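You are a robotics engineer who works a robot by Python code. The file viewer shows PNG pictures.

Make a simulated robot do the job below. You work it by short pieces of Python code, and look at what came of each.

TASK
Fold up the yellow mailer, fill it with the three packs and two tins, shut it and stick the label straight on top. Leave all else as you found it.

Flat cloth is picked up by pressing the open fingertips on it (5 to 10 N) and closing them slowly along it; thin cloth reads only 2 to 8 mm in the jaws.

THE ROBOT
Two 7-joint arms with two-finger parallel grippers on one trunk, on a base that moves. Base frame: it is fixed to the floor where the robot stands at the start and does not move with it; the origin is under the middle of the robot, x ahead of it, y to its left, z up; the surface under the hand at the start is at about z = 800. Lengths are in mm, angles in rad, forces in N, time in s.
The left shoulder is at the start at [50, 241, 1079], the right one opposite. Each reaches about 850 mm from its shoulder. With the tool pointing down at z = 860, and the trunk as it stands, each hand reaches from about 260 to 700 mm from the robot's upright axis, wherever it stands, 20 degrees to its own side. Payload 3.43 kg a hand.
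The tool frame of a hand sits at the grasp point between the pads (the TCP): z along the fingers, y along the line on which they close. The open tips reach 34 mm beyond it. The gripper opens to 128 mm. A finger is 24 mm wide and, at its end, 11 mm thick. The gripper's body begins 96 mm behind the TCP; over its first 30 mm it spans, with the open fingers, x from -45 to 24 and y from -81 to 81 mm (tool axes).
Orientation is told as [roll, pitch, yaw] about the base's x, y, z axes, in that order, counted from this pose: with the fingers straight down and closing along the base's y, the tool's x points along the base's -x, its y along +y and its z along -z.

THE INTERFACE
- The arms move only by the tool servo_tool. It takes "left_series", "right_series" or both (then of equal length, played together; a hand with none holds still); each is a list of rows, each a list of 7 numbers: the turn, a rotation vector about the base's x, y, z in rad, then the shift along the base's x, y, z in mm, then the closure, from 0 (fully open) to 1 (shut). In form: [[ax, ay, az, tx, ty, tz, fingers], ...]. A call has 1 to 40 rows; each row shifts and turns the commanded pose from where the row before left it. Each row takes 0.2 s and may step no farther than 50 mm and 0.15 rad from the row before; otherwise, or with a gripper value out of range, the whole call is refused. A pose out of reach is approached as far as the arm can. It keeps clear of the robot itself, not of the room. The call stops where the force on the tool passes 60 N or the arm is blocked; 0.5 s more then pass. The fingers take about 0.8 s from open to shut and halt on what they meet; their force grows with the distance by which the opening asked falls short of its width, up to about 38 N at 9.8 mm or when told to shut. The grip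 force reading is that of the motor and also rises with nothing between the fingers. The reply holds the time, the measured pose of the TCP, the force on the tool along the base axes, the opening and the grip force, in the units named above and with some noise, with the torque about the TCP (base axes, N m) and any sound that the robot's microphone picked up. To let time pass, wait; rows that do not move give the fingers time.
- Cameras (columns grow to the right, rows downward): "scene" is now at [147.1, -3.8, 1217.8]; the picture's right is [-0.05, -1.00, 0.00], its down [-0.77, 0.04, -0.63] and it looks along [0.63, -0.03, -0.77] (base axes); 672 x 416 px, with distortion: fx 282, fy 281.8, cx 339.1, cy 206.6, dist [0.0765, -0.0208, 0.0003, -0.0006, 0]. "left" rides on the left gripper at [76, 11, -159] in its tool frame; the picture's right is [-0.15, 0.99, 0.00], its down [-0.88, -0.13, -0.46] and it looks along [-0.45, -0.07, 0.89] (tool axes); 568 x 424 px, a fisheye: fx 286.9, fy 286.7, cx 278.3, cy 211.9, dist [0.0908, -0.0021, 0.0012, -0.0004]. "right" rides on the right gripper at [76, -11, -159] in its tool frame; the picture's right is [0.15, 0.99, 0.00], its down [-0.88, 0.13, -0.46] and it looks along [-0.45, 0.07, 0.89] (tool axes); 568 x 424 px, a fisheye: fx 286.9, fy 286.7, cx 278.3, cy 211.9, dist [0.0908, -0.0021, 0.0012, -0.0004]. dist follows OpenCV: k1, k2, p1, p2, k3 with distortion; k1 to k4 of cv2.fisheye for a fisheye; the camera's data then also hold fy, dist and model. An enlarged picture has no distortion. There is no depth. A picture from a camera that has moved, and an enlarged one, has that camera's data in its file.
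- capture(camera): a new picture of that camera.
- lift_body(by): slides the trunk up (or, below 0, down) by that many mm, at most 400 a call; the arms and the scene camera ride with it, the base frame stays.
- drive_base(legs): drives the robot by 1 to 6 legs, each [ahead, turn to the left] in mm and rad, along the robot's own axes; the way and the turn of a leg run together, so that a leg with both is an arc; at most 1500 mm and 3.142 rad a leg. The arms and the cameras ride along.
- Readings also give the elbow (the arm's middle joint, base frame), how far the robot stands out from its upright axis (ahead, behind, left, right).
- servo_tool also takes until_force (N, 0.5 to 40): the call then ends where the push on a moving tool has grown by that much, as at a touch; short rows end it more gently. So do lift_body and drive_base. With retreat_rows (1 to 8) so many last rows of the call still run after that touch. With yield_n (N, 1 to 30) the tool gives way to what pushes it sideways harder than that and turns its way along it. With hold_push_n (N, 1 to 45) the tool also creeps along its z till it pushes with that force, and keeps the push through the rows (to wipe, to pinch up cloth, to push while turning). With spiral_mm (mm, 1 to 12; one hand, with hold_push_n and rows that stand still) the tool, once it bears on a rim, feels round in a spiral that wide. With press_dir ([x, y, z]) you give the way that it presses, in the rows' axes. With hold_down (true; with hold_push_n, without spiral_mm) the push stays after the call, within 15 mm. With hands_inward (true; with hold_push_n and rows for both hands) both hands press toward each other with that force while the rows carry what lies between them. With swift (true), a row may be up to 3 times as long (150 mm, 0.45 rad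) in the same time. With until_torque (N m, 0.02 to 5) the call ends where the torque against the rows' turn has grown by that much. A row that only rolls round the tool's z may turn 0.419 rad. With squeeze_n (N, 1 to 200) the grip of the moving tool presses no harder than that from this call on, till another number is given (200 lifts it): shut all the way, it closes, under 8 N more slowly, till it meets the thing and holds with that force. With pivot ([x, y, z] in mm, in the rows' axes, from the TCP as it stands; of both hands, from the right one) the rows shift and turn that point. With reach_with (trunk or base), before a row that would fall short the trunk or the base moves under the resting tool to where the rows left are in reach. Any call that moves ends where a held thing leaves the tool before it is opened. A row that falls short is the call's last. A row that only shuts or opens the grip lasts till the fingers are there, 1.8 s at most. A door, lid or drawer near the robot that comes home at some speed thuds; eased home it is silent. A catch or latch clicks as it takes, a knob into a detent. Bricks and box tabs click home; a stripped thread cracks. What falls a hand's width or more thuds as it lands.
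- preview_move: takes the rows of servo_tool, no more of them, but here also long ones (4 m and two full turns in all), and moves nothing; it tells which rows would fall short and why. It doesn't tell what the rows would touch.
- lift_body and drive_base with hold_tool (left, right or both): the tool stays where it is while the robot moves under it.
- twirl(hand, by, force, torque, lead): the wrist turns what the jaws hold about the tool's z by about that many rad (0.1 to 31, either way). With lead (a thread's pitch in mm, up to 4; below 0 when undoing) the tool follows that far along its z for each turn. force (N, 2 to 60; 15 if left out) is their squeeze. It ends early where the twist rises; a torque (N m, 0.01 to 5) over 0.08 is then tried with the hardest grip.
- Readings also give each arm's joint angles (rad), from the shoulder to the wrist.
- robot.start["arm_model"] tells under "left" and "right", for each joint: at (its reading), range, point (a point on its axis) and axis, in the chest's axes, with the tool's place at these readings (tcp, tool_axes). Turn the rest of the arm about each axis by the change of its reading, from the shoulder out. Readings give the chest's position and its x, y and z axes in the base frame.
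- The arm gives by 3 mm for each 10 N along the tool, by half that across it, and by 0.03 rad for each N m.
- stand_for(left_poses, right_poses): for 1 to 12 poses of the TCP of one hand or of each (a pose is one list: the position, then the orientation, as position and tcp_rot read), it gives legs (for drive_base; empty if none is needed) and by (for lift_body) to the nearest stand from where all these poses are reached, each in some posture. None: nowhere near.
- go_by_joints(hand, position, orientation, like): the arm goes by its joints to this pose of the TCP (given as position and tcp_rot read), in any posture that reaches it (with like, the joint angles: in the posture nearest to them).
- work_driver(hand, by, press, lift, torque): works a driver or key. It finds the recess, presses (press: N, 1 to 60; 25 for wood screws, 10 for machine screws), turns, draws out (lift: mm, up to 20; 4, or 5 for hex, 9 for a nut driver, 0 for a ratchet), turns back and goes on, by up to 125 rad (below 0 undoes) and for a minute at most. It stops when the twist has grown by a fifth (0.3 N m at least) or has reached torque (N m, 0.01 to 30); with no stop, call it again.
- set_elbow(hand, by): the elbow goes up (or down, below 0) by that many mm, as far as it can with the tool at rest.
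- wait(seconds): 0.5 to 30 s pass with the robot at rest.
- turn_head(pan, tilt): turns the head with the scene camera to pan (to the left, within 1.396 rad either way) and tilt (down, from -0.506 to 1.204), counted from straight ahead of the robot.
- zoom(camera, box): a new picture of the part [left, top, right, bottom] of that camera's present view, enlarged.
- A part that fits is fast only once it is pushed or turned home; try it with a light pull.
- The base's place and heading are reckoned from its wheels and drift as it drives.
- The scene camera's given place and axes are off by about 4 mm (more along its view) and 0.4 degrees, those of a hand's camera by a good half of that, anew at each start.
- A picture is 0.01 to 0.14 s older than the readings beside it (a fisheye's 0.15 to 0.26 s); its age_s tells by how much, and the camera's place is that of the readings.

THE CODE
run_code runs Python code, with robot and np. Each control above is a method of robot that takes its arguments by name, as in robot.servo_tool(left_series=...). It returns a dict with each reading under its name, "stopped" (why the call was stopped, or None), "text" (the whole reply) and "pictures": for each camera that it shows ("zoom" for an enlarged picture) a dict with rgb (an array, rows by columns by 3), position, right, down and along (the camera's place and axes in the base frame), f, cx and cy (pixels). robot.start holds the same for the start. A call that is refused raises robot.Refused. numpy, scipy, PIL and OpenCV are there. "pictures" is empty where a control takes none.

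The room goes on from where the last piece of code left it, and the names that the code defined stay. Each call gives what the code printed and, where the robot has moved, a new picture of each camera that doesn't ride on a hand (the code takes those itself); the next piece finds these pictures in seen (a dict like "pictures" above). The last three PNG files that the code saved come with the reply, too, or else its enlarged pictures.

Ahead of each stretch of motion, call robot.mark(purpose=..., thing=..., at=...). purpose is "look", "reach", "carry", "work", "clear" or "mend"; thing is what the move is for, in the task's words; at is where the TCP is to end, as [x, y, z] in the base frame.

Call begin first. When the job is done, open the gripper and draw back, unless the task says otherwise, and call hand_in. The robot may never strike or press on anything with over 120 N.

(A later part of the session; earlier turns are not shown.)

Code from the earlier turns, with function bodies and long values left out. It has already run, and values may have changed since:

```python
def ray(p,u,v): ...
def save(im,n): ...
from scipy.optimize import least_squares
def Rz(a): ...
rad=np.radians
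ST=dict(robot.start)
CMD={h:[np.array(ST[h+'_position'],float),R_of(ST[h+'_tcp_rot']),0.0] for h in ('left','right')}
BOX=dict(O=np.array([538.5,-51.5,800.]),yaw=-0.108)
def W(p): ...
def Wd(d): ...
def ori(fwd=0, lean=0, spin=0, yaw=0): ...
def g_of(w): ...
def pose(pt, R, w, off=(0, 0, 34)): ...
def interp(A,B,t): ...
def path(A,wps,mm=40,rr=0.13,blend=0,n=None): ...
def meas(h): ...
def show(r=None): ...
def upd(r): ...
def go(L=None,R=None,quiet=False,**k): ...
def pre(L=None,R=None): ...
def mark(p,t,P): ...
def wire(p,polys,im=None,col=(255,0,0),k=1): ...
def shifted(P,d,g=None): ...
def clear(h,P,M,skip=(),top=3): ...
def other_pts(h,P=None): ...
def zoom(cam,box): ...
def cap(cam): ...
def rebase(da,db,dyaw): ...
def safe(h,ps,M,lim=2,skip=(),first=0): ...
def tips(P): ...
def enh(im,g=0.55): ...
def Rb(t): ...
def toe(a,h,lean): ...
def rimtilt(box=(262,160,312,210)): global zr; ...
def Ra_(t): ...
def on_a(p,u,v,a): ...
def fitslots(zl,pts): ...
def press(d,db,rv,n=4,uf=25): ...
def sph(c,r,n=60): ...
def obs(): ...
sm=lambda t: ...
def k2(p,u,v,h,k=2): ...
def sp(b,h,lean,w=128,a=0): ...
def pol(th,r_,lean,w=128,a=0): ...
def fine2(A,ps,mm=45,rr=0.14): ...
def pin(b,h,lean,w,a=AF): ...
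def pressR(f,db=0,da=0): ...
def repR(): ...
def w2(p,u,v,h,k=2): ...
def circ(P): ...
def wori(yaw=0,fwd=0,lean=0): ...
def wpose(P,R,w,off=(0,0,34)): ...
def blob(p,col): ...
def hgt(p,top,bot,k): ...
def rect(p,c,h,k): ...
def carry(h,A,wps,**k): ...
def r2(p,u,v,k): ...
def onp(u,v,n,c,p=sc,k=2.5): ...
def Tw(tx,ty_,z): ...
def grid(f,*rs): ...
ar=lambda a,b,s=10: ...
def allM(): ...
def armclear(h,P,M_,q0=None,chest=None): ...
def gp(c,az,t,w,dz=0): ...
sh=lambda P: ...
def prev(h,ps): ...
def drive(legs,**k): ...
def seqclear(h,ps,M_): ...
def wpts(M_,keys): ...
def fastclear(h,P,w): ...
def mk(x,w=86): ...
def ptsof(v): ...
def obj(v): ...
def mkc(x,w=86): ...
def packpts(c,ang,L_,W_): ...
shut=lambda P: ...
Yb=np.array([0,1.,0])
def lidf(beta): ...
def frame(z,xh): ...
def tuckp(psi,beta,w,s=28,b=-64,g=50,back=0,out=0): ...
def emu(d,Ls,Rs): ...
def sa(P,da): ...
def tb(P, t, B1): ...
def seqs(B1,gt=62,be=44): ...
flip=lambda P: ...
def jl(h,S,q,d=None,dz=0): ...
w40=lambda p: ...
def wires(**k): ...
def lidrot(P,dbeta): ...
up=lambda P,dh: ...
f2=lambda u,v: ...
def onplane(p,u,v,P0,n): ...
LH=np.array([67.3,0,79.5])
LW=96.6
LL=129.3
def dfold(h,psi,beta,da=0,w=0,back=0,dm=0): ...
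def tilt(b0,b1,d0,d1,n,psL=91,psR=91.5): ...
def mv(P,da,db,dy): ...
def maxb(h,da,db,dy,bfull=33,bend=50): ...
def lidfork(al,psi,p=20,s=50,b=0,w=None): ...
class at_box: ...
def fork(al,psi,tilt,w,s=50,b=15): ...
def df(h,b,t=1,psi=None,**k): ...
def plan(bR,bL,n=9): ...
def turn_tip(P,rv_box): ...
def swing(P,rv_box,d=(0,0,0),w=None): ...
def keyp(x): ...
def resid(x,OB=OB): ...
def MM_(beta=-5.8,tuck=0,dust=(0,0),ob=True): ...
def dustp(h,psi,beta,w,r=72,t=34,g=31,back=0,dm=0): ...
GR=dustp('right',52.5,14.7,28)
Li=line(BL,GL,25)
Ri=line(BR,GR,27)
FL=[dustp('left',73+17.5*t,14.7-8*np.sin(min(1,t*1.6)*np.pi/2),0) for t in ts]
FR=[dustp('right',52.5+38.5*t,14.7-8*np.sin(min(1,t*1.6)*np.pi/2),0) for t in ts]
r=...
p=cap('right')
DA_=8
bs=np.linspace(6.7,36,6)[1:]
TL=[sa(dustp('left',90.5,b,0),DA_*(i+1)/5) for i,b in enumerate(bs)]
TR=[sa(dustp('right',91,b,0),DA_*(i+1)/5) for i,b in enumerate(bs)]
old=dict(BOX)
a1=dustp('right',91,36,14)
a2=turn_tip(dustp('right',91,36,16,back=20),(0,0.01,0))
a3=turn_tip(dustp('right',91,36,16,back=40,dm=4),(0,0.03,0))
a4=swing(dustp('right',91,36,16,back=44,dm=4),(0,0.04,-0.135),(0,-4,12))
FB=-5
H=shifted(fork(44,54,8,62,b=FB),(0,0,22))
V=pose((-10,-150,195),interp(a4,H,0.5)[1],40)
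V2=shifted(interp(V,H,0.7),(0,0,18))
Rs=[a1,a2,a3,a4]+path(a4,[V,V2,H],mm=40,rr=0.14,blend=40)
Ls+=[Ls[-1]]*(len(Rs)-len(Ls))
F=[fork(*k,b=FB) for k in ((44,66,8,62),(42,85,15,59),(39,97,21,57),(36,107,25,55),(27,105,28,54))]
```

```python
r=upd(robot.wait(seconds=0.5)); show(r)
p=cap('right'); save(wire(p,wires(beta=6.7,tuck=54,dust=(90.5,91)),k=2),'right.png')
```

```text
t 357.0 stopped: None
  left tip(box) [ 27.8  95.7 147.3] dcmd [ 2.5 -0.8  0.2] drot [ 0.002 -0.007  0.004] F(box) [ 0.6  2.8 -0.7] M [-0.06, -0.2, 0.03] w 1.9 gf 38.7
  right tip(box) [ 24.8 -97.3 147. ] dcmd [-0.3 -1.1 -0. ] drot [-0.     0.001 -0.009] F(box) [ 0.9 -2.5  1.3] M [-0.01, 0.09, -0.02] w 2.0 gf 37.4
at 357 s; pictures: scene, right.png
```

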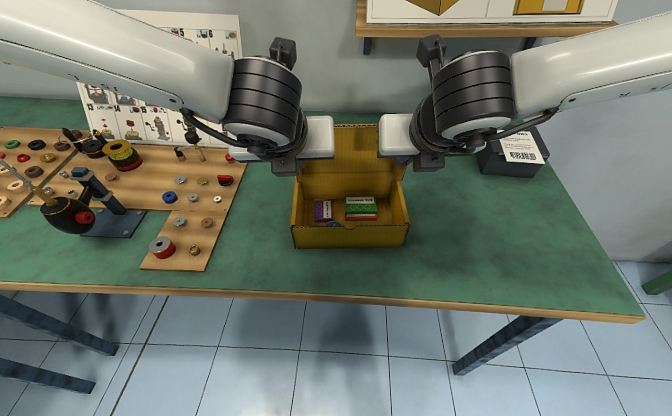

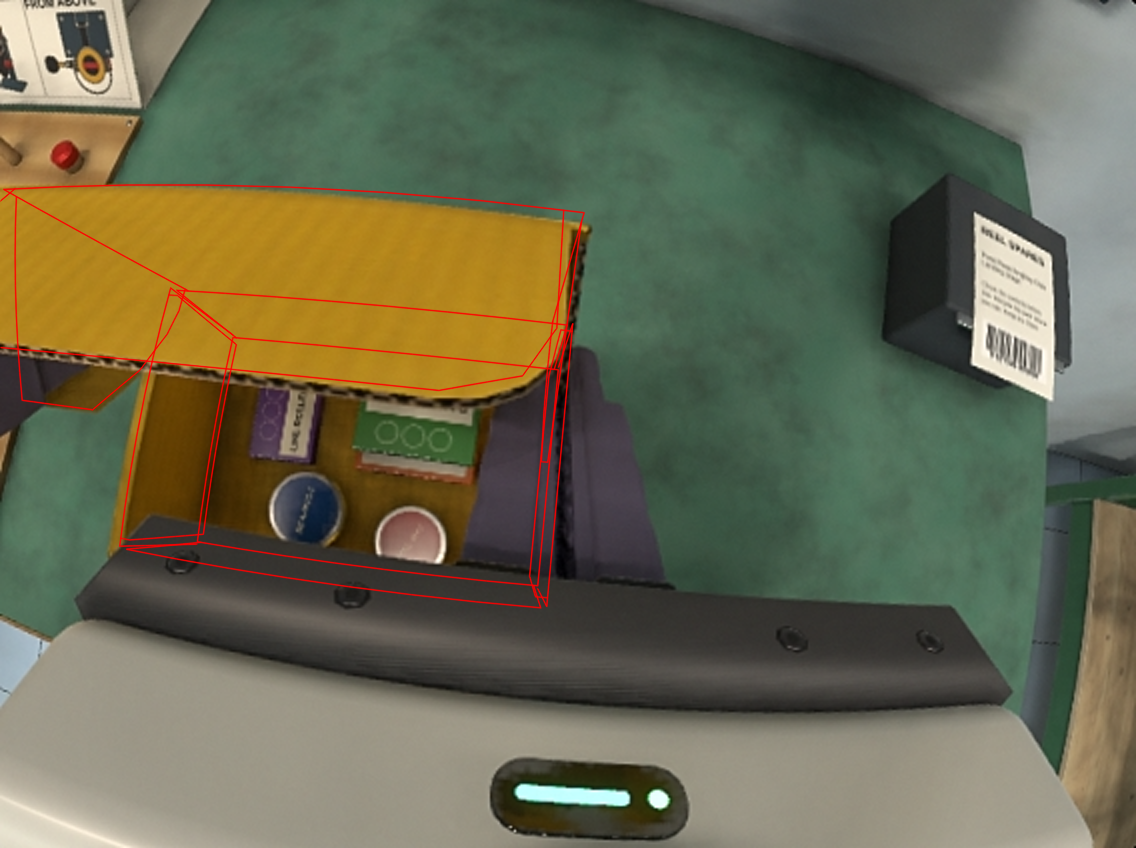

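```python
TL=[sa(dustp('left',90.2,b,0),DA_*(i+1)/5) for i,b in enumerate(bs)]; TR=[sa(dustp('right',91.6,b,0),DA_*(i+1)/5) for i,b in enumerate(bs)]
r=pre(TL,TR)
mark('work','lid of the yellow mailer',TR[-1])
r=go(TL,TR,quiet=True); rebase(DA_,0,0); show(r)
Za=zoom('left',(450,140,560,250)); Zb=zoom('right',(10,140,120,250))
save(np.hstack([enh(Zb['rgb']),enh(Za['rgb'])]),'a.png')
print(ST['left_joint angles'],ST['right_joint angles'])
```

```text
every row is in reach
t 358.5 stopped: None
  left tip(box) [ -1.5  95.2 120.1] dcmd [ 1.  -1.5  2.3] drot [-0.002 -0.003  0.008] F(box) [ 0.1  2.  -0.7] M [-0.05, 0.02, 0.02] w 1.9 gf 38.8
  right tip(box) [ -1.4 -97.5 118.2] dcmd [ 1.2 -1.9  0.5] drot [0.002 0.003 0.001] F(box) [-0.6 -1.7  1.4] M [0.01, 0.05, -0.02] w 1.7 gf 37.7
  | left joints allow a turn about the tool's z of: [5.76, -0.698]
  | right joints allow a turn about the tool's z of: [0.524, -5.585]
[1.894, 0.07, -2.36, 2.157, -2.7, 1.562, 2.473] [1.983, 0.241, -2.55, 2.302, -2.847, 1.51, 2.571]
at 358 s; pictures: scene, a.png
```

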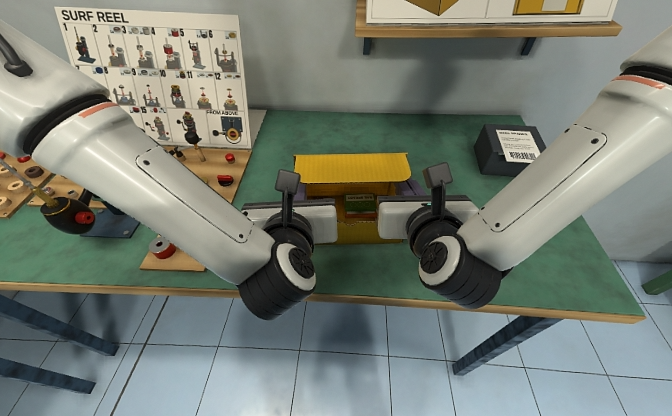

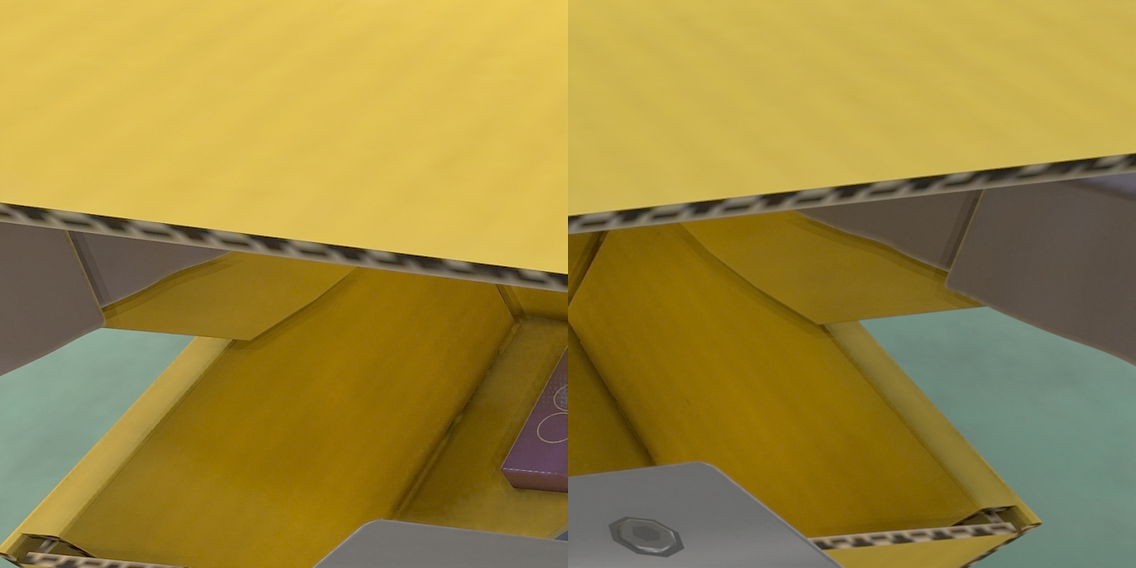

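```python
Ls=[CMD['left']]*4+[dustp('left',90.2,b,0) for b in (41,46)]; Ls+=[Ls[-1]]*(len(Rs)-len(Ls))
r=pre(Ls,Rs)
if 'every row' in r['text']:
    mark('clear','right dust flap of the yellow mailer',Rs[3])
    r=go(None,Rs[:4],quiet=True)
    mark('reach','tuck flap of the yellow mailer',Rs[-1])
    r=go(Ls[4:],Rs[4:])
    r=upd(robot.wait(seconds=0.5))
    PS={c:cap(c) for c in ('scene','left','right')}
    for c in ('scene','left','right'): save(wire(PS[c],wires(beta=46,tuck=54,dust=(90,90)),k=2),f'{c}.png')
```

```text
every row is in reach
t 363.1 stopped: None
  left tip(box) [ -7.5  96.9 106.7] dcmd [0.6 0.2 1.8] drot [0.006 0.005 0.006] F(box) [0.5 1.5 0.6] M [0.08, 0.09, 0.01] w 1.9 gf 37.6
  right tip(box) [-45.6  -7.1 188.1] dcmd [-1.1 -2.  -0.1] drot [-0.005  0.002  0.002] F(box) [-0.5 -1.7  0. ] M [0.01, -0.01, -0.01] w 62.0 gf 0.1
  | left joints allow a turn about the tool's z of: [5.76, -0.349]
  | right joints allow a turn about the tool's z of: [3.665, -2.618]
at 364 s; pictures: scene, scene.png, left.png, right.png
```

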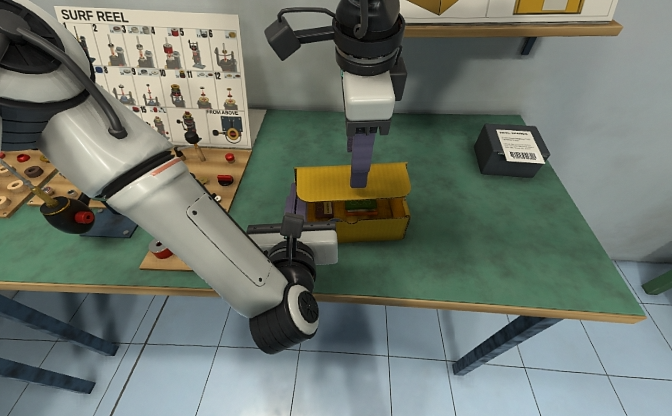

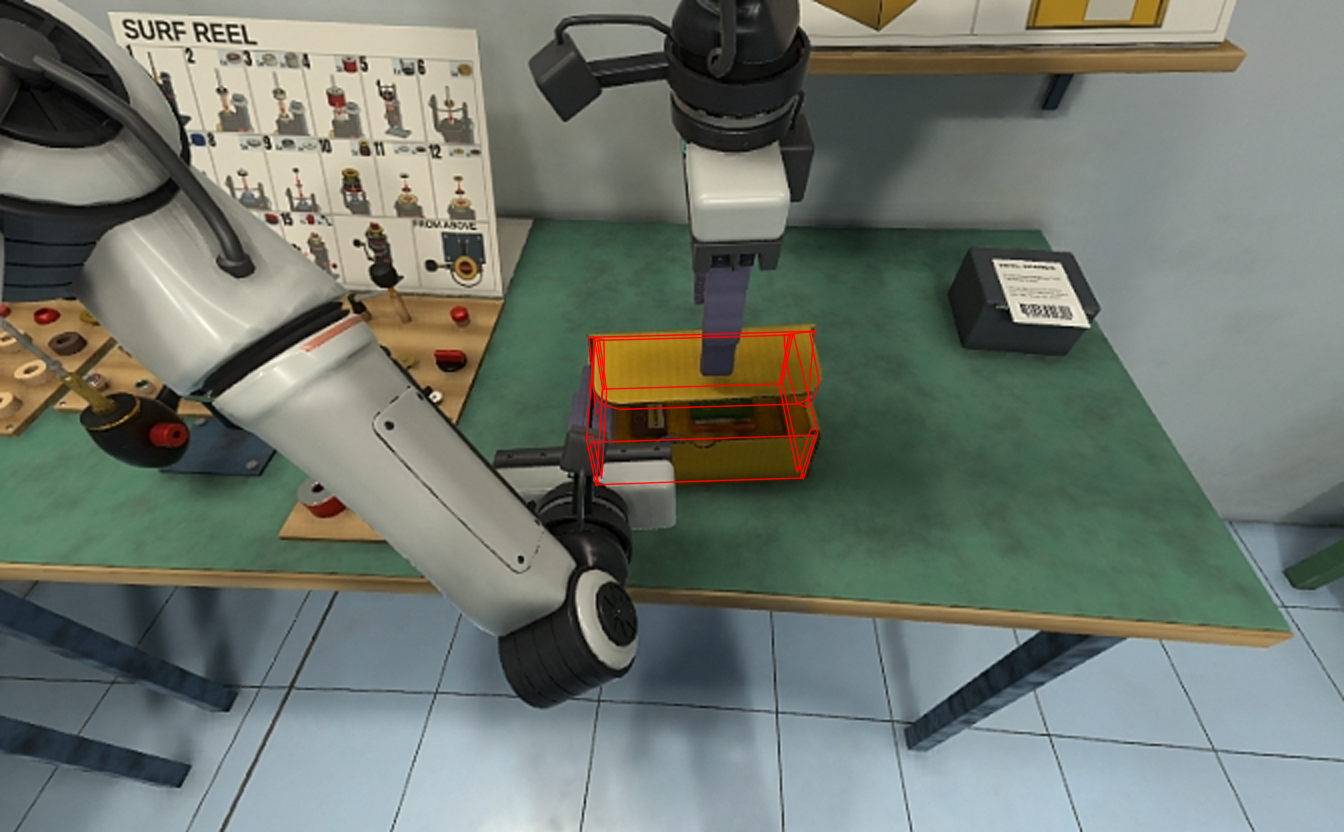

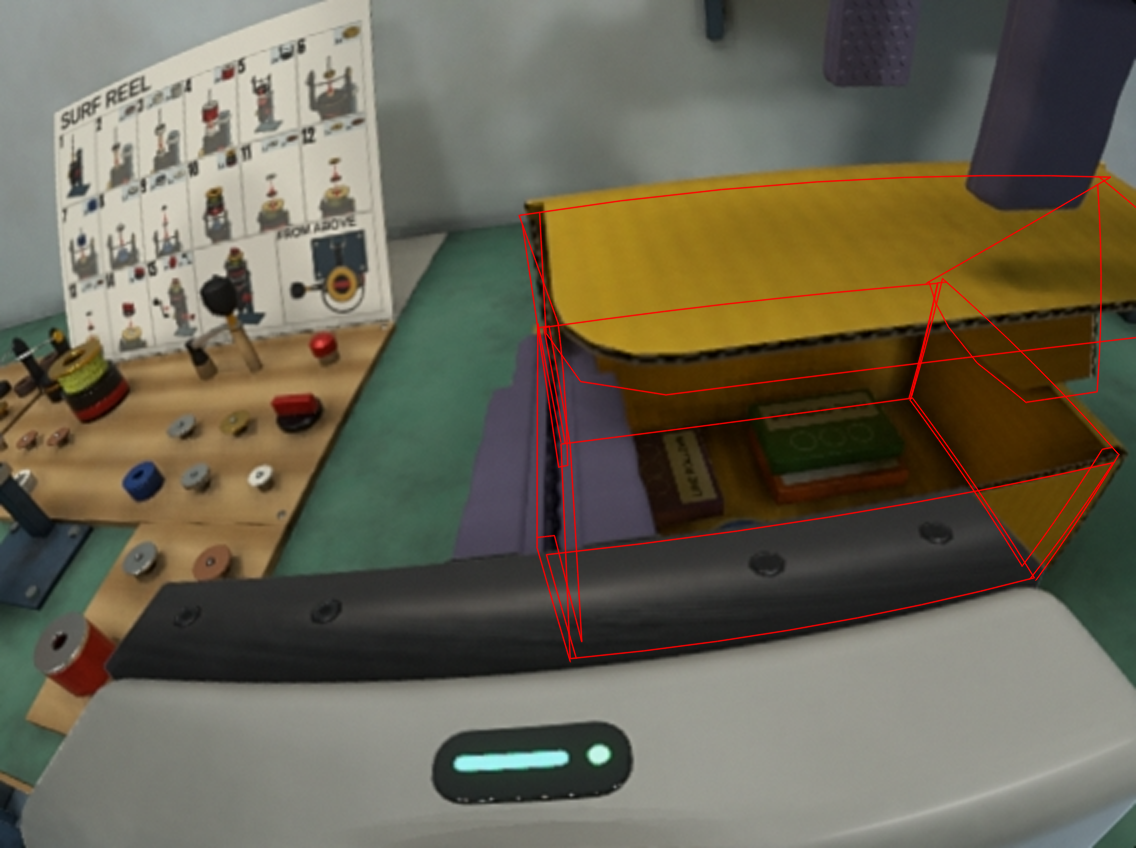

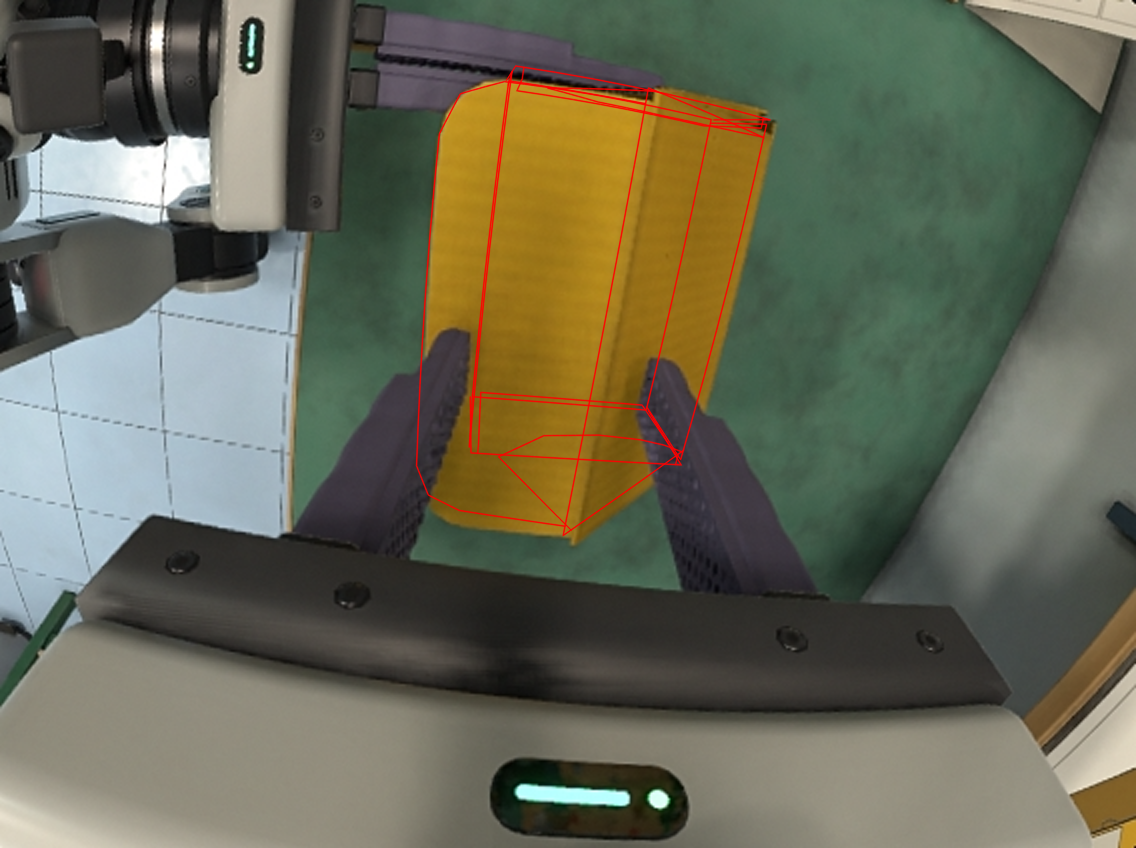

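```python
pl,pr,psn=PS['left'],PS['right'],PS['scene']
def resid2(x):
    da,db,dy,be,pt,TL_=x[:6]; e,n=lidf(be); u,_=lidf(be+pt); Tm=lambda v:W(Rz(dy)@v+[da,db,0]); out=[]
    for X,p,uu,vv in ((LH+LL*e+LW*Yb,pr,657,88),(LH+LL*e-LW*Yb,pr,574,543),(LH+LL*e+LW*Yb,pl,526,204),(LH+LL*e-LW*Yb,pl,1105,166),(np.array([-71,-108,80.]),pl,1124,452),(np.array([69,108,80.]),pr,775,123),(LH+LL*e+LW*Yb,psn,589,334),(LH+LL*e-LW*Yb,psn,815,326)):
        o,d=ray(p,*f2(uu,vv)); X=Tm(X)-o+(Wd((-4,1.5,0)) if p is psn else 0); out+=list((X-d*(X@d))*(0.4 if p is psn else 1))
    A=Tm(LH+LL*e+TL_*u); D=Tm(LH+LL*e+TL_*u+Yb)-A
    for p,uu,vv in ((pr,440,140),(pr,427,330),(pl,680,356),(pl,900,337),(pl,1100,318)):
        o,d=ray(p,*f2(uu,vv)); nn=np.cross(d,D); nn/=np.linalg.norm(nn); out.append((A-o)@nn)
    return np.array(out)
s=least_squares(resid2,[0,0,0,46,54,71]); print(s.x.round(3)); print(s.fun.round(1))
```

```text
[ 3.1300e+00 -1.9110e+00  8.0000e-03  4.4985e+01  5.1457e+01  7.3396e+01]
[ 1.2 -2.4  0.  -0.1  0.7 -0.7  0.1  0.1  0.2  0.2  0.2 -0.2 -0.4  0.4
 -0.9 -0.5  1.  -0.2 -0.3  0.3 -0.3 -0.5 -0.4 -0.4  0.3 -0.3 -1.1  0.3
  0.8]
at 364 s; pictures: none, as the robot has not moved
```

```python
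rebase(*s.x[:3]); CMD['right']=meas('right')
_MM=MM_
def MM_(beta=0,tuck=0,dust=(90,90),ob=True):
    M_=_MM(beta,tuck,dust,ob); e,n=lidf(beta); H=LH+LL*e; u,_=lidf(beta+tuck)
    M_['tuck']=[H+y*Yb+r_*u for y,r_ in ((-91,0),(-91,52),(-85,67),(-70,73.4),(70,73.4),(85,67),(91,52),(91,0))]
    return M_
def forkw(al,psi,tilt,s=50,b=-5,gap=0):
    # opening chosen so that the back fingertip is 'gap' off the lid
    e,n=lidf(90-al); u,m=lidf(90-al+psi); B=LH+LL*e+s*u-1.25*m; t=rad(tilt); y=np.array([np.cos(t),0,np.sin(t)])
    w=(-(1.25+gap)-(B-LH)@n)/(y@n)
    return fork(al,psi,tilt,w,s,b)
for k in ((45,64,6),(45,66,6),(45,66,3),(42,85,13),(39,98,20),(36,109,25),(27,106,28)):
    P=forkw(*k); M=MM_(90-k[0],k[1]); print(k,tips(P),round(128*(1-P[2]),1),clear('right',P,M,top=3),clear('left',meas('left'),{'tuck':M['tuck']},top=1))
```

```text
(45, 64, 6) [[-72.0, -5.0, 156.0], [-13.0, -5.0, 162.0]] 58.7 [(1, 'tuck', 'tip-'), (3, 'lid', 'tip+'), (10, 'tuck', 'tip+')] [(10, 'tuck', 'fin+')]
(45, 66, 6) [[-71.0, -5.0, 154.0], [-12.0, -5.0, 160.0]] 59.7 [(1, 'lid', 'tip+'), (1, 'tuck', 'tip-'), (11, 'tuck', 'tip+')] [(8, 'tuck', 'fin+')]
(45, 66, 3) [[-71.0, -5.0, 154.0], [-9.0, -5.0, 157.0]] 62.5 [(1, 'tuck', 'tip-'), (2, 'lid', 'tip+'), (15, 'tuck', 'tip+')] [(8, 'tuck', 'fin+')]
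(42, 85, 13) [[-66.0, -5.0, 133.0], [-6.0, -5.0, 147.0]] 62.2 [(1, 'tuck', 'tip-'), (3, 'lid', 'tip+'), (18, 'tuck', 'tip+')] [(-8, 'tuck', 'fin+')]
(39, 98, 20) [[-60.0, -5.0, 119.0], [-4.0, -5.0, 139.0]] 59.4 [(1, 'tuck', 'tip-'), (2, 'lid', 'tip+'), (20, 'tuck', 'tip+')] [(-6, 'tuck', 'fin+')]
(36, 109, 25) [[-53.0, -5.0, 108.0], [-2.0, -5.0, 132.0]] 55.9 [(1, 'tuck', 'tip-'), (2, 'lid', 'tip+'), (22, 'tuck', 'tip+')] [(-4, 'tuck', 'tip+')]
(27, 106, 28) [[-59.0, -5.0, 89.0], [-5.0, -5.0, 118.0]] 60.6 [(1, 'tuck', 'tip-'), (2, 'lid', 'tip+'), (5, 'f', 'tip-')] [(-2, 'tuck', 'tip+')]
at 364 s; pictures: none, as the robot has not moved
```

```python
Rs=[fork(45,51.5,7,61,b=-5),fork(45,59,6.5,60,b=-5),forkw(45,66,6,gap=-1)]
mark('work','lid of the yellow mailer',Rs[-1])
r=go(None,Rs); r=upd(robot.wait(seconds=0.5)); show(r)
for c in ('left','right'): save(wire(cap(c),wires(beta=45,tuck=66,dust=(90,90)),k=2),f'{c}.png')
```

```text
t 364.7 stopped: None
  left tip(box) [ -9.9  98.5 106.5] dcmd [ 0.6 -0.2  1.6] drot [0.006 0.005 0.005] F(box) [-0.4 -0.6 -1.5] M [0.1, 0.03, 0.03] w 1.9 gf 38.1
  right tip(box) [-42.5  -2.7 158.3] dcmd [-0.1  2.3  1.1] drot [0.    0.004 0.002] F(box) [ 0.  -0.9  2.2] M [-0.03, -0.01, 0.01] w 59.2 gf 1.1
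  | right joints allow a turn about the tool's z of: [3.665, -2.618]
t 365.2 stopped: None
  left tip(box) [-10.   98.5 106.5] dcmd [ 0.5 -0.2  1.6] drot [0.006 0.005 0.005] F(box) [ 0.5  0.2 -1.9] M [0.06, 0.06, 0.03] w 1.9 gf 38.4
  right tip(box) [-42.5  -2.7 158.3] dcmd [-0.2  2.3  1.1] drot [0.    0.003 0.003] F(box) [ 0.3 -0.6  2. ] M [0.0, 0.0, 0.0] w 59.2 gf 0.4
at 365 s; pictures: scene, left.png, right.png
```

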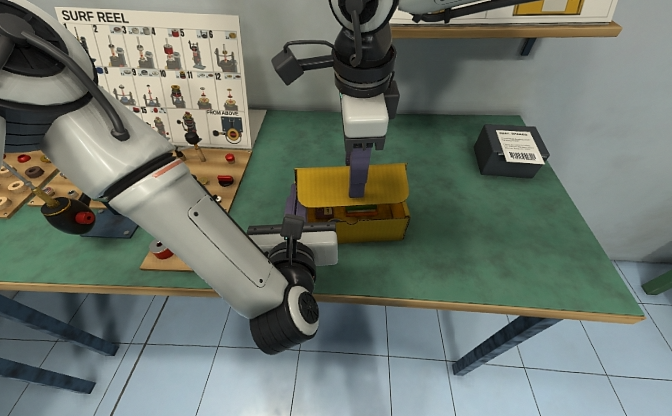

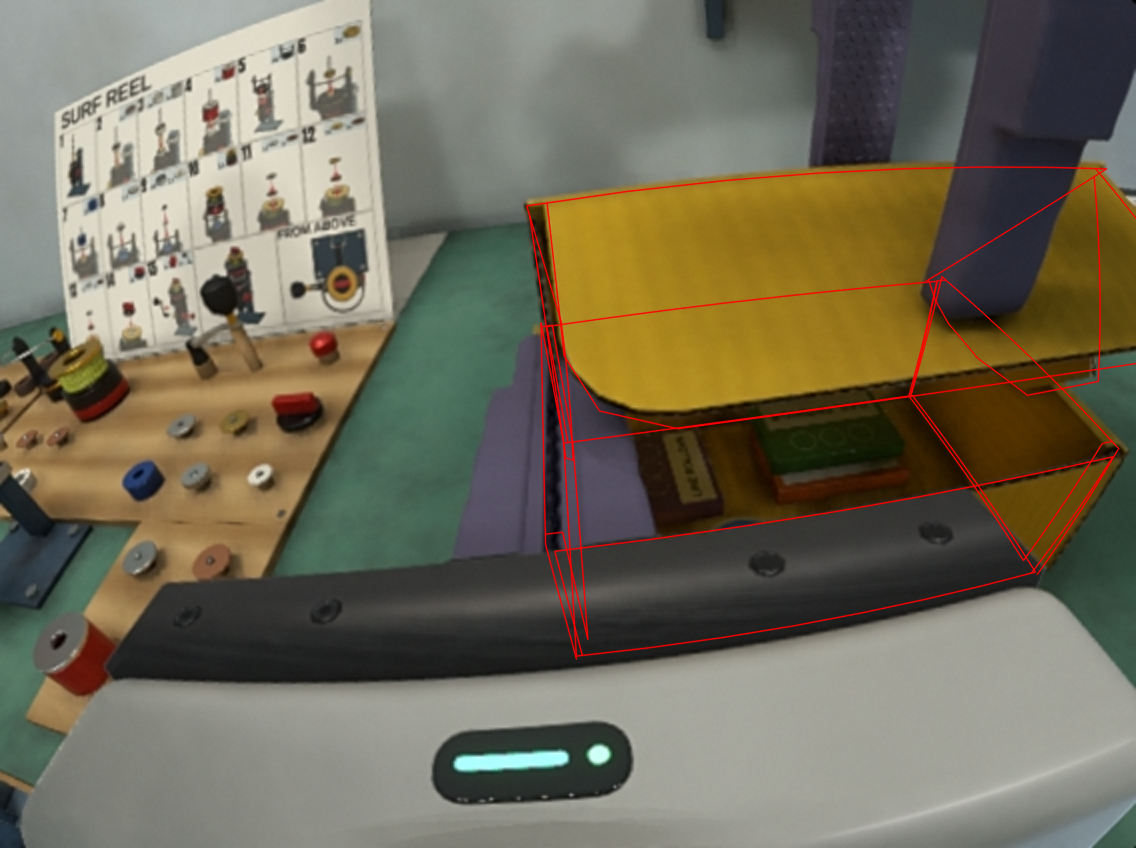

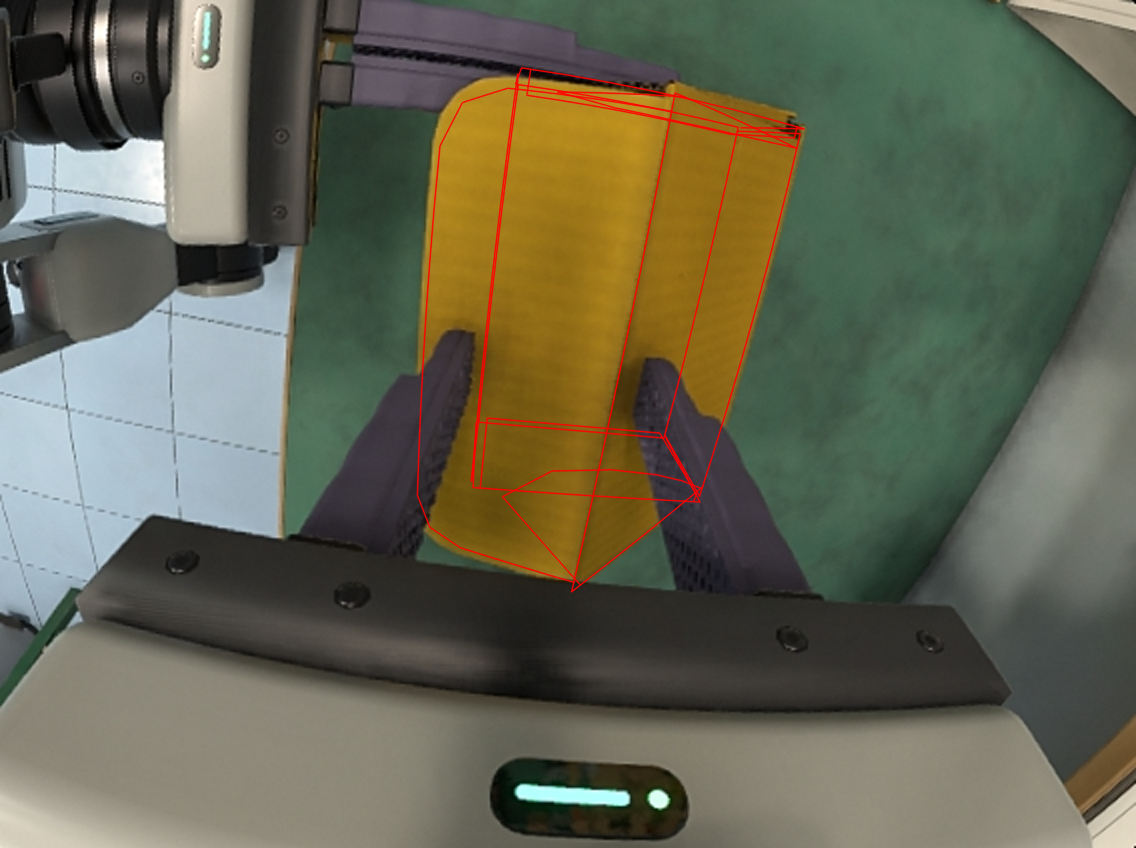

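```python
def backp(P,k,w,d=(0,0,0)): return [P[0]-k*P[1][:,2]+Wd(d),P[1],g_of(w)]
C=CMD['left']
l4=swing(backp(C,46,16,(0,4,-2)),(0,0.03,0.135),(0,4,6))
Lx=[backp(C,0,14),backp(C,20,16,(0,0,-1)),backp(C,41,16,(0,2,-2)),l4]
S0=pose((92,35,50),ori(-1,-43,180),0)
LV1=pose((25,170,122),interp(l4,S0,0.45)[1],8); LV2=pose((106,135,88),interp(l4,S0,0.88)[1],0)
Lt=path(l4,[LV1,LV2,S0],mm=40,rr=0.14,blend=40)
M=MM_(45,64); M['oth']=other_pts('right')
ok=safe('left',Lx+Lt,M,lim=2)
if ok:
    mark('clear','left dust flap of the yellow mailer',l4)
    r=go(Lx); r=upd(robot.wait(seconds=0.5)); show(r)
    for c in ('left','right'): save(wire(cap(c),wires(beta=45,tuck=64,dust=(90,90)),k=2),f'{c}.png')
```

```text
[(5, 'd1', 'tip+'), (6, 'd1', 'tip+'), (4, 'd1', 'tip+'), (24, 'i1', 'tip+'), (30, 'i1', 'tip+'), (37, 'd1', 'tip+'), (43, 'd1', 'fin+'), (49, 'd1', 'fin+'), (50, 'd1', 'tip+'), (49, 'd1', 'tip+'), (42, 'i1', 'tip+'), (34, 'i1', 'tip+'), (26, 'o1', 'tip+'), (22, 'b', 'tip+'), (17, 'b', 'tip+'), (13, 'b', 'fin-')]
every row is in reach
t 367.4 stopped: None
  left tip(box) [-58.  140.4 114.1] dcmd [ 1.5 -1.8  2.5] drot [ 0.    -0.001  0.006] F(box) [-0.2  0.1  0.8] M [-0.02, -0.02, -0.01] w 15.8 gf 0.0
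  right tip(box) [-42.6  -2.6 158. ] dcmd [-0.3  2.4  0.8] drot [0.    0.003 0.001] F(box) [0.8 0.9 1.3] M [0.01, -0.02, -0.02] w 59.0 gf 0.7
  | left joints allow a turn about the tool's z of: [5.934, -0.349]
t 367.9 stopped: None
  left tip(box) [-58.  140.3 114.1] dcmd [ 1.5 -1.9  2.5] drot [ 0.    -0.001  0.006] F(box) [-0.9 -0.4  0.3] M [0.01, 0.03, 0.04] w 15.8 gf 0.1
  right tip(box) [-42.7  -2.6 158. ] dcmd [-0.3  2.4  0.8] drot [0.    0.005 0.001] F(box) [ 0.5 -0.2  0.7] M [0.01, -0.01, 0.03] w 59.0 gf 0.6
at 368 s; pictures: scene, left.png, right.png
```

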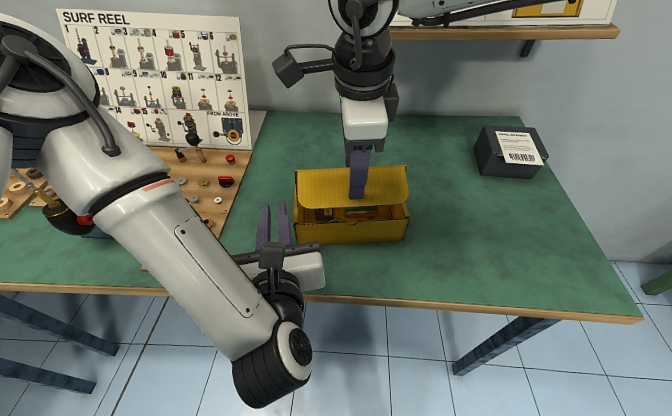

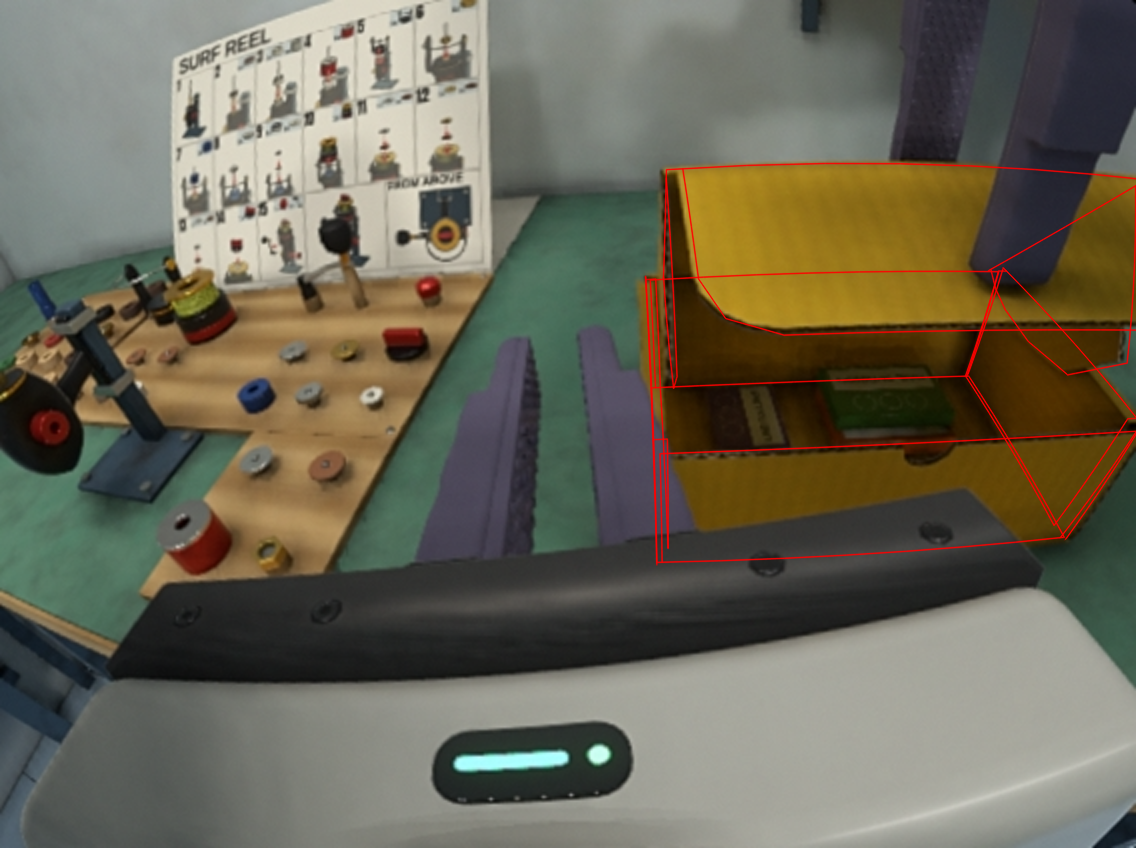

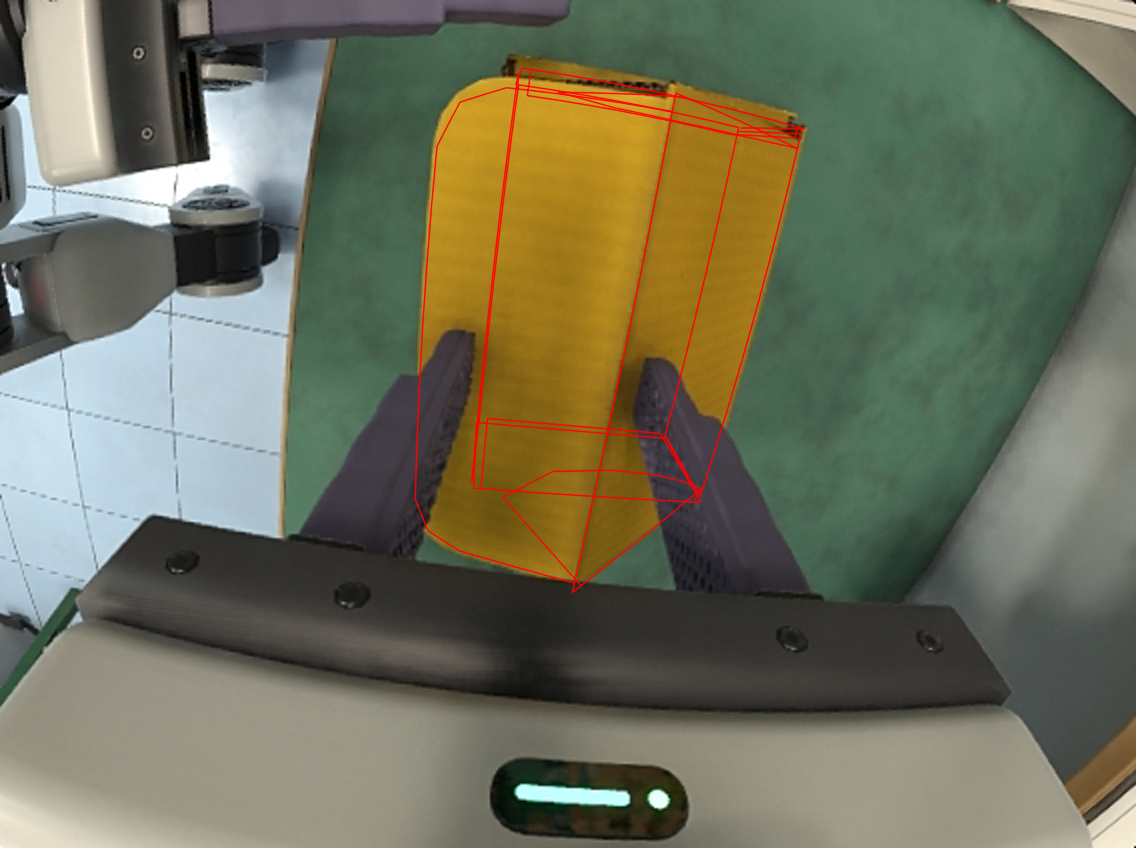

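```python
S1=pose((86,35,50),ori(-1,-43,180),0)
Lt=path(CMD['left'],[LV1,LV2,shifted(S0,(2,15,4)),S1],mm=40,rr=0.14,blend=40)
if safe('left',Lt,M,lim=5):
    mark('reach','back wall of the yellow mailer',S1)
    r=go(Lt); r=upd(robot.wait(seconds=0.5)); show(r)
    for c in ('left','right'): save(wire(cap(c),wires(beta=45,tuck=64,dust=(90,90)),k=2),f'{c}.png')
```

```text
[(30, 'd1', 'tip+'), (36, 'i1', 'tip+'), (42, 'd1', 'fin+'), (47, 'd1', 'fin+'), (48, 'oth', 'hous'), (50, 'd1', 'tip+'), (46, 'd1', 'tip+'), (39, 'i1', 'tip+'), (31, 'o1', 'tip+'), (24, 'o1', 'tip+'), (21, 'o1', 'tip+'), (17, 'b', 'tip+'), (7, 'b', 'fin-')]
every row is in reach
t 371.2 stopped: None
  left tip(box) [86.9 35.7 51. ] dcmd [0.8 0.5 1.1] drot [ 0.007 -0.004 -0.002] F(box) [ 0.7 -0.2  0.6] M [-0.03, 0.04, 0.02] w 0.1 gf 29.8
  right tip(box) [-42.7  -2.8 157.9] dcmd [-0.3  2.2  0.7] drot [0.    0.005 0.001] F(box) [-0.   0.7  0.9] M [0.0, 0.01, 0.01] w 58.9 gf 0.2
  | left joints allow a turn about the tool's z of: [3.316, -2.967]
t 371.7 stopped: None
  left tip(box) [86.8 35.3 50.9] dcmd [0.7 0.1 1. ] drot [ 0.007 -0.004 -0.002] F(box) [ 0.4  0.1 -1. ] M [-0.03, 0.01, 0.0] w 0.1 gf 30.1
  right tip(box) [-42.7  -2.8 157.9] dcmd [-0.3  2.2  0.7] drot [0.    0.005 0.001] F(box) [0.2 0.1 1. ] M [-0.01, 0.03, 0.0] w 58.9 gf 0.6
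at 372 s; pictures: scene, left.png, right.png
```

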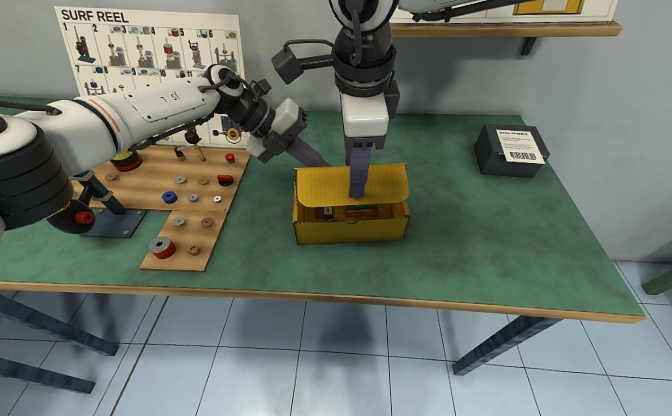

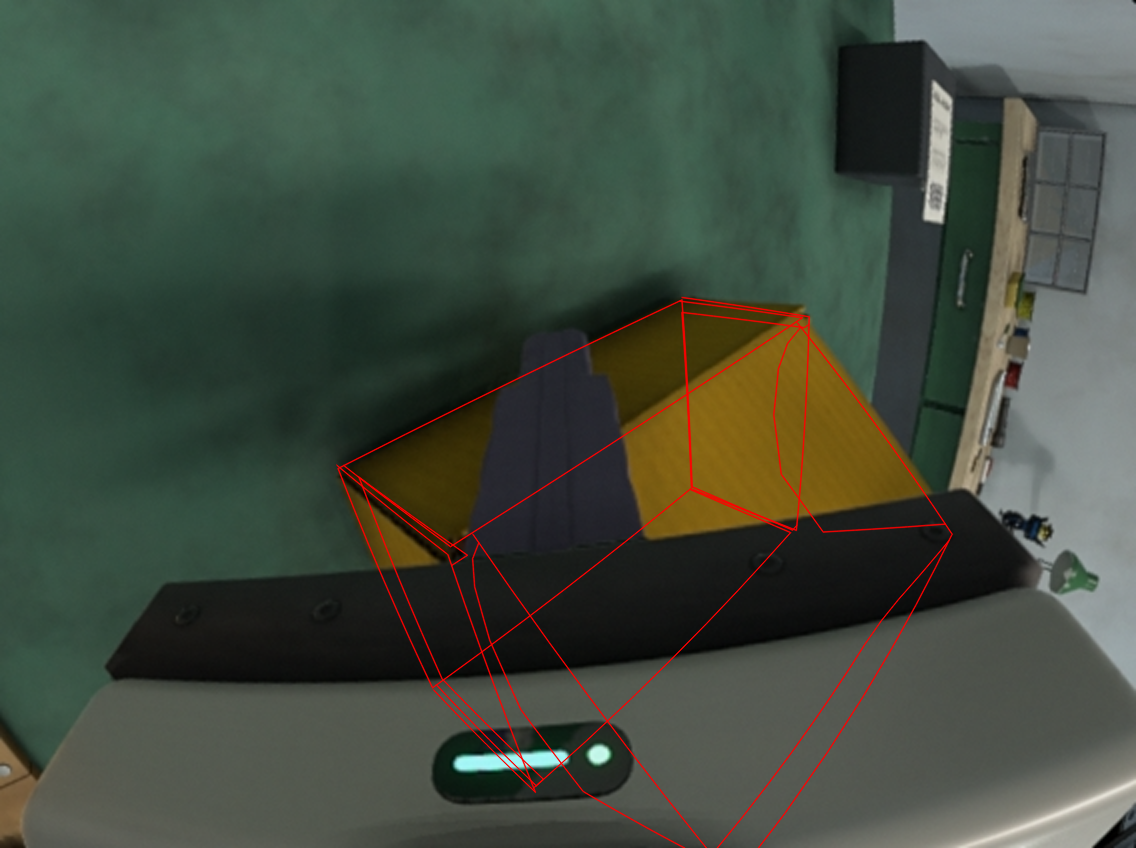

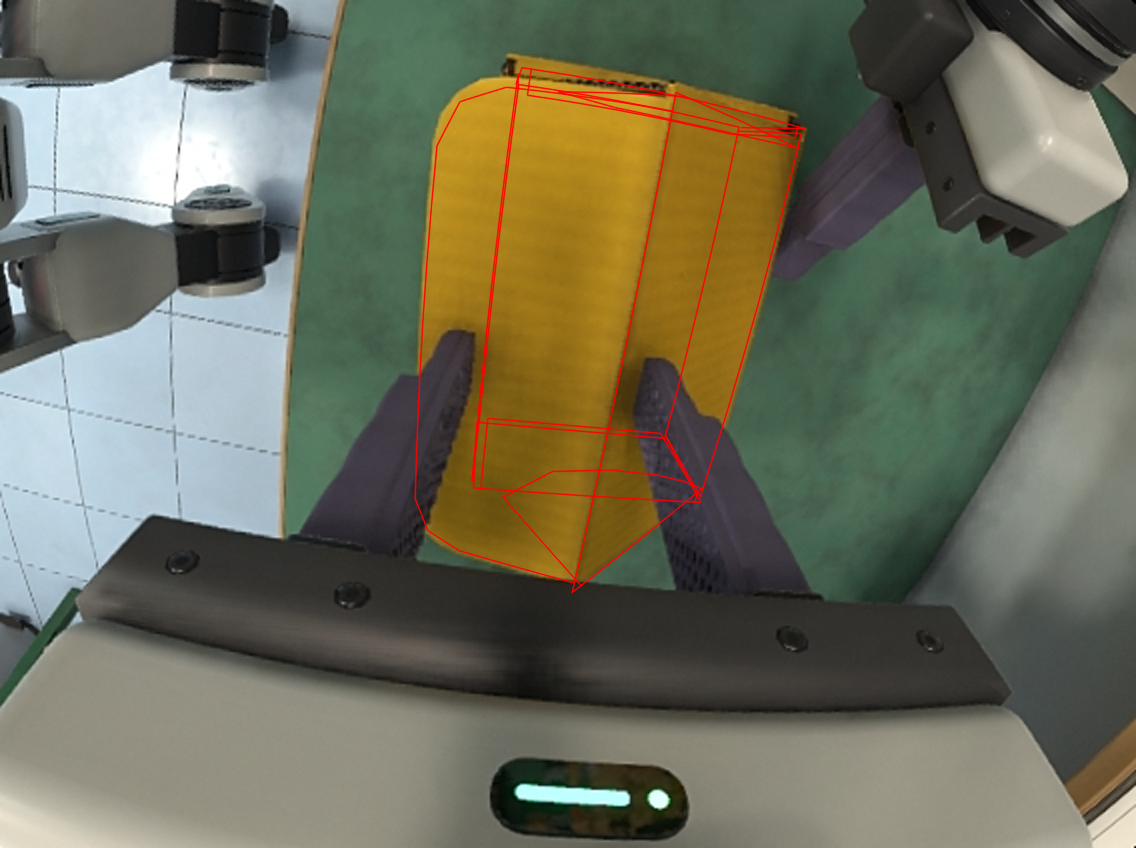

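```python
S2=pose((80.3,14,50),ori(-1,-43,180),0)
Rs=[forkw(*k,gap=-1) for k in ((44.5,70,7),(43.5,77,10),(42.5,84,13),(41,91,16),(39.5,97,19))]
Ls=[S2]*5
r=pre(Ls,Rs)
if 'every row' in r['text']:
    mark('work','tuck flap of the yellow mailer',Rs[-1])
    r=go(Ls,Rs); r=upd(robot.wait(seconds=0.5)); show(r)
    for c in ('right',): save(wire(cap(c),wires(beta=50.5,tuck=97,dust=(90,90)),k=2),f'{c}.png')
    Z1=zoom('scene',(275,150,435,260)); save(wire(Z1,wires(beta=50.5,tuck=97,dust=(90,90)),k=2),'a.png')
```

```text
every row is in reach
t 373.1 stopped: None
  left tip(box) [82.2 14.2 51.4] dcmd [ 1.8 -0.   1.5] drot [ 0.007 -0.004 -0.002] F(box) [ 1.1  0.9 -0.5] M [0.02, 0.0, -0.03] w 0.1 gf 29.8
  right tip(box) [-31.8  -2.2 131.6] dcmd [1.  2.8 1.9] drot [-0.002  0.007  0.005] F(box) [-2.1 -0.4  2.8] M [0.0, 0.1, 0.0] w 59.2 gf 0.1
  | left joints allow a turn about the tool's z of: [3.316, -2.967]
  | right joints allow a turn about the tool's z of: [3.316, -2.793]
t 373.6 stopped: None
  left tip(box) [82.2 14.2 51.4] dcmd [ 1.8 -0.   1.5] drot [ 0.007 -0.004 -0.002] F(box) [ 0.9 -0.5 -0.4] M [0.0, 0.02, -0.03] w 0.1 gf 29.3
  right tip(box) [-31.9  -2.1 131.5] dcmd [1.1 2.8 1.9] drot [0.    0.011 0.005] F(box) [-2.4 -0.4  2.5] M [-0.01, 0.14, -0.01] w 59.0 gf 0.8
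at 374 s; pictures: scene, right.png, a.png
```

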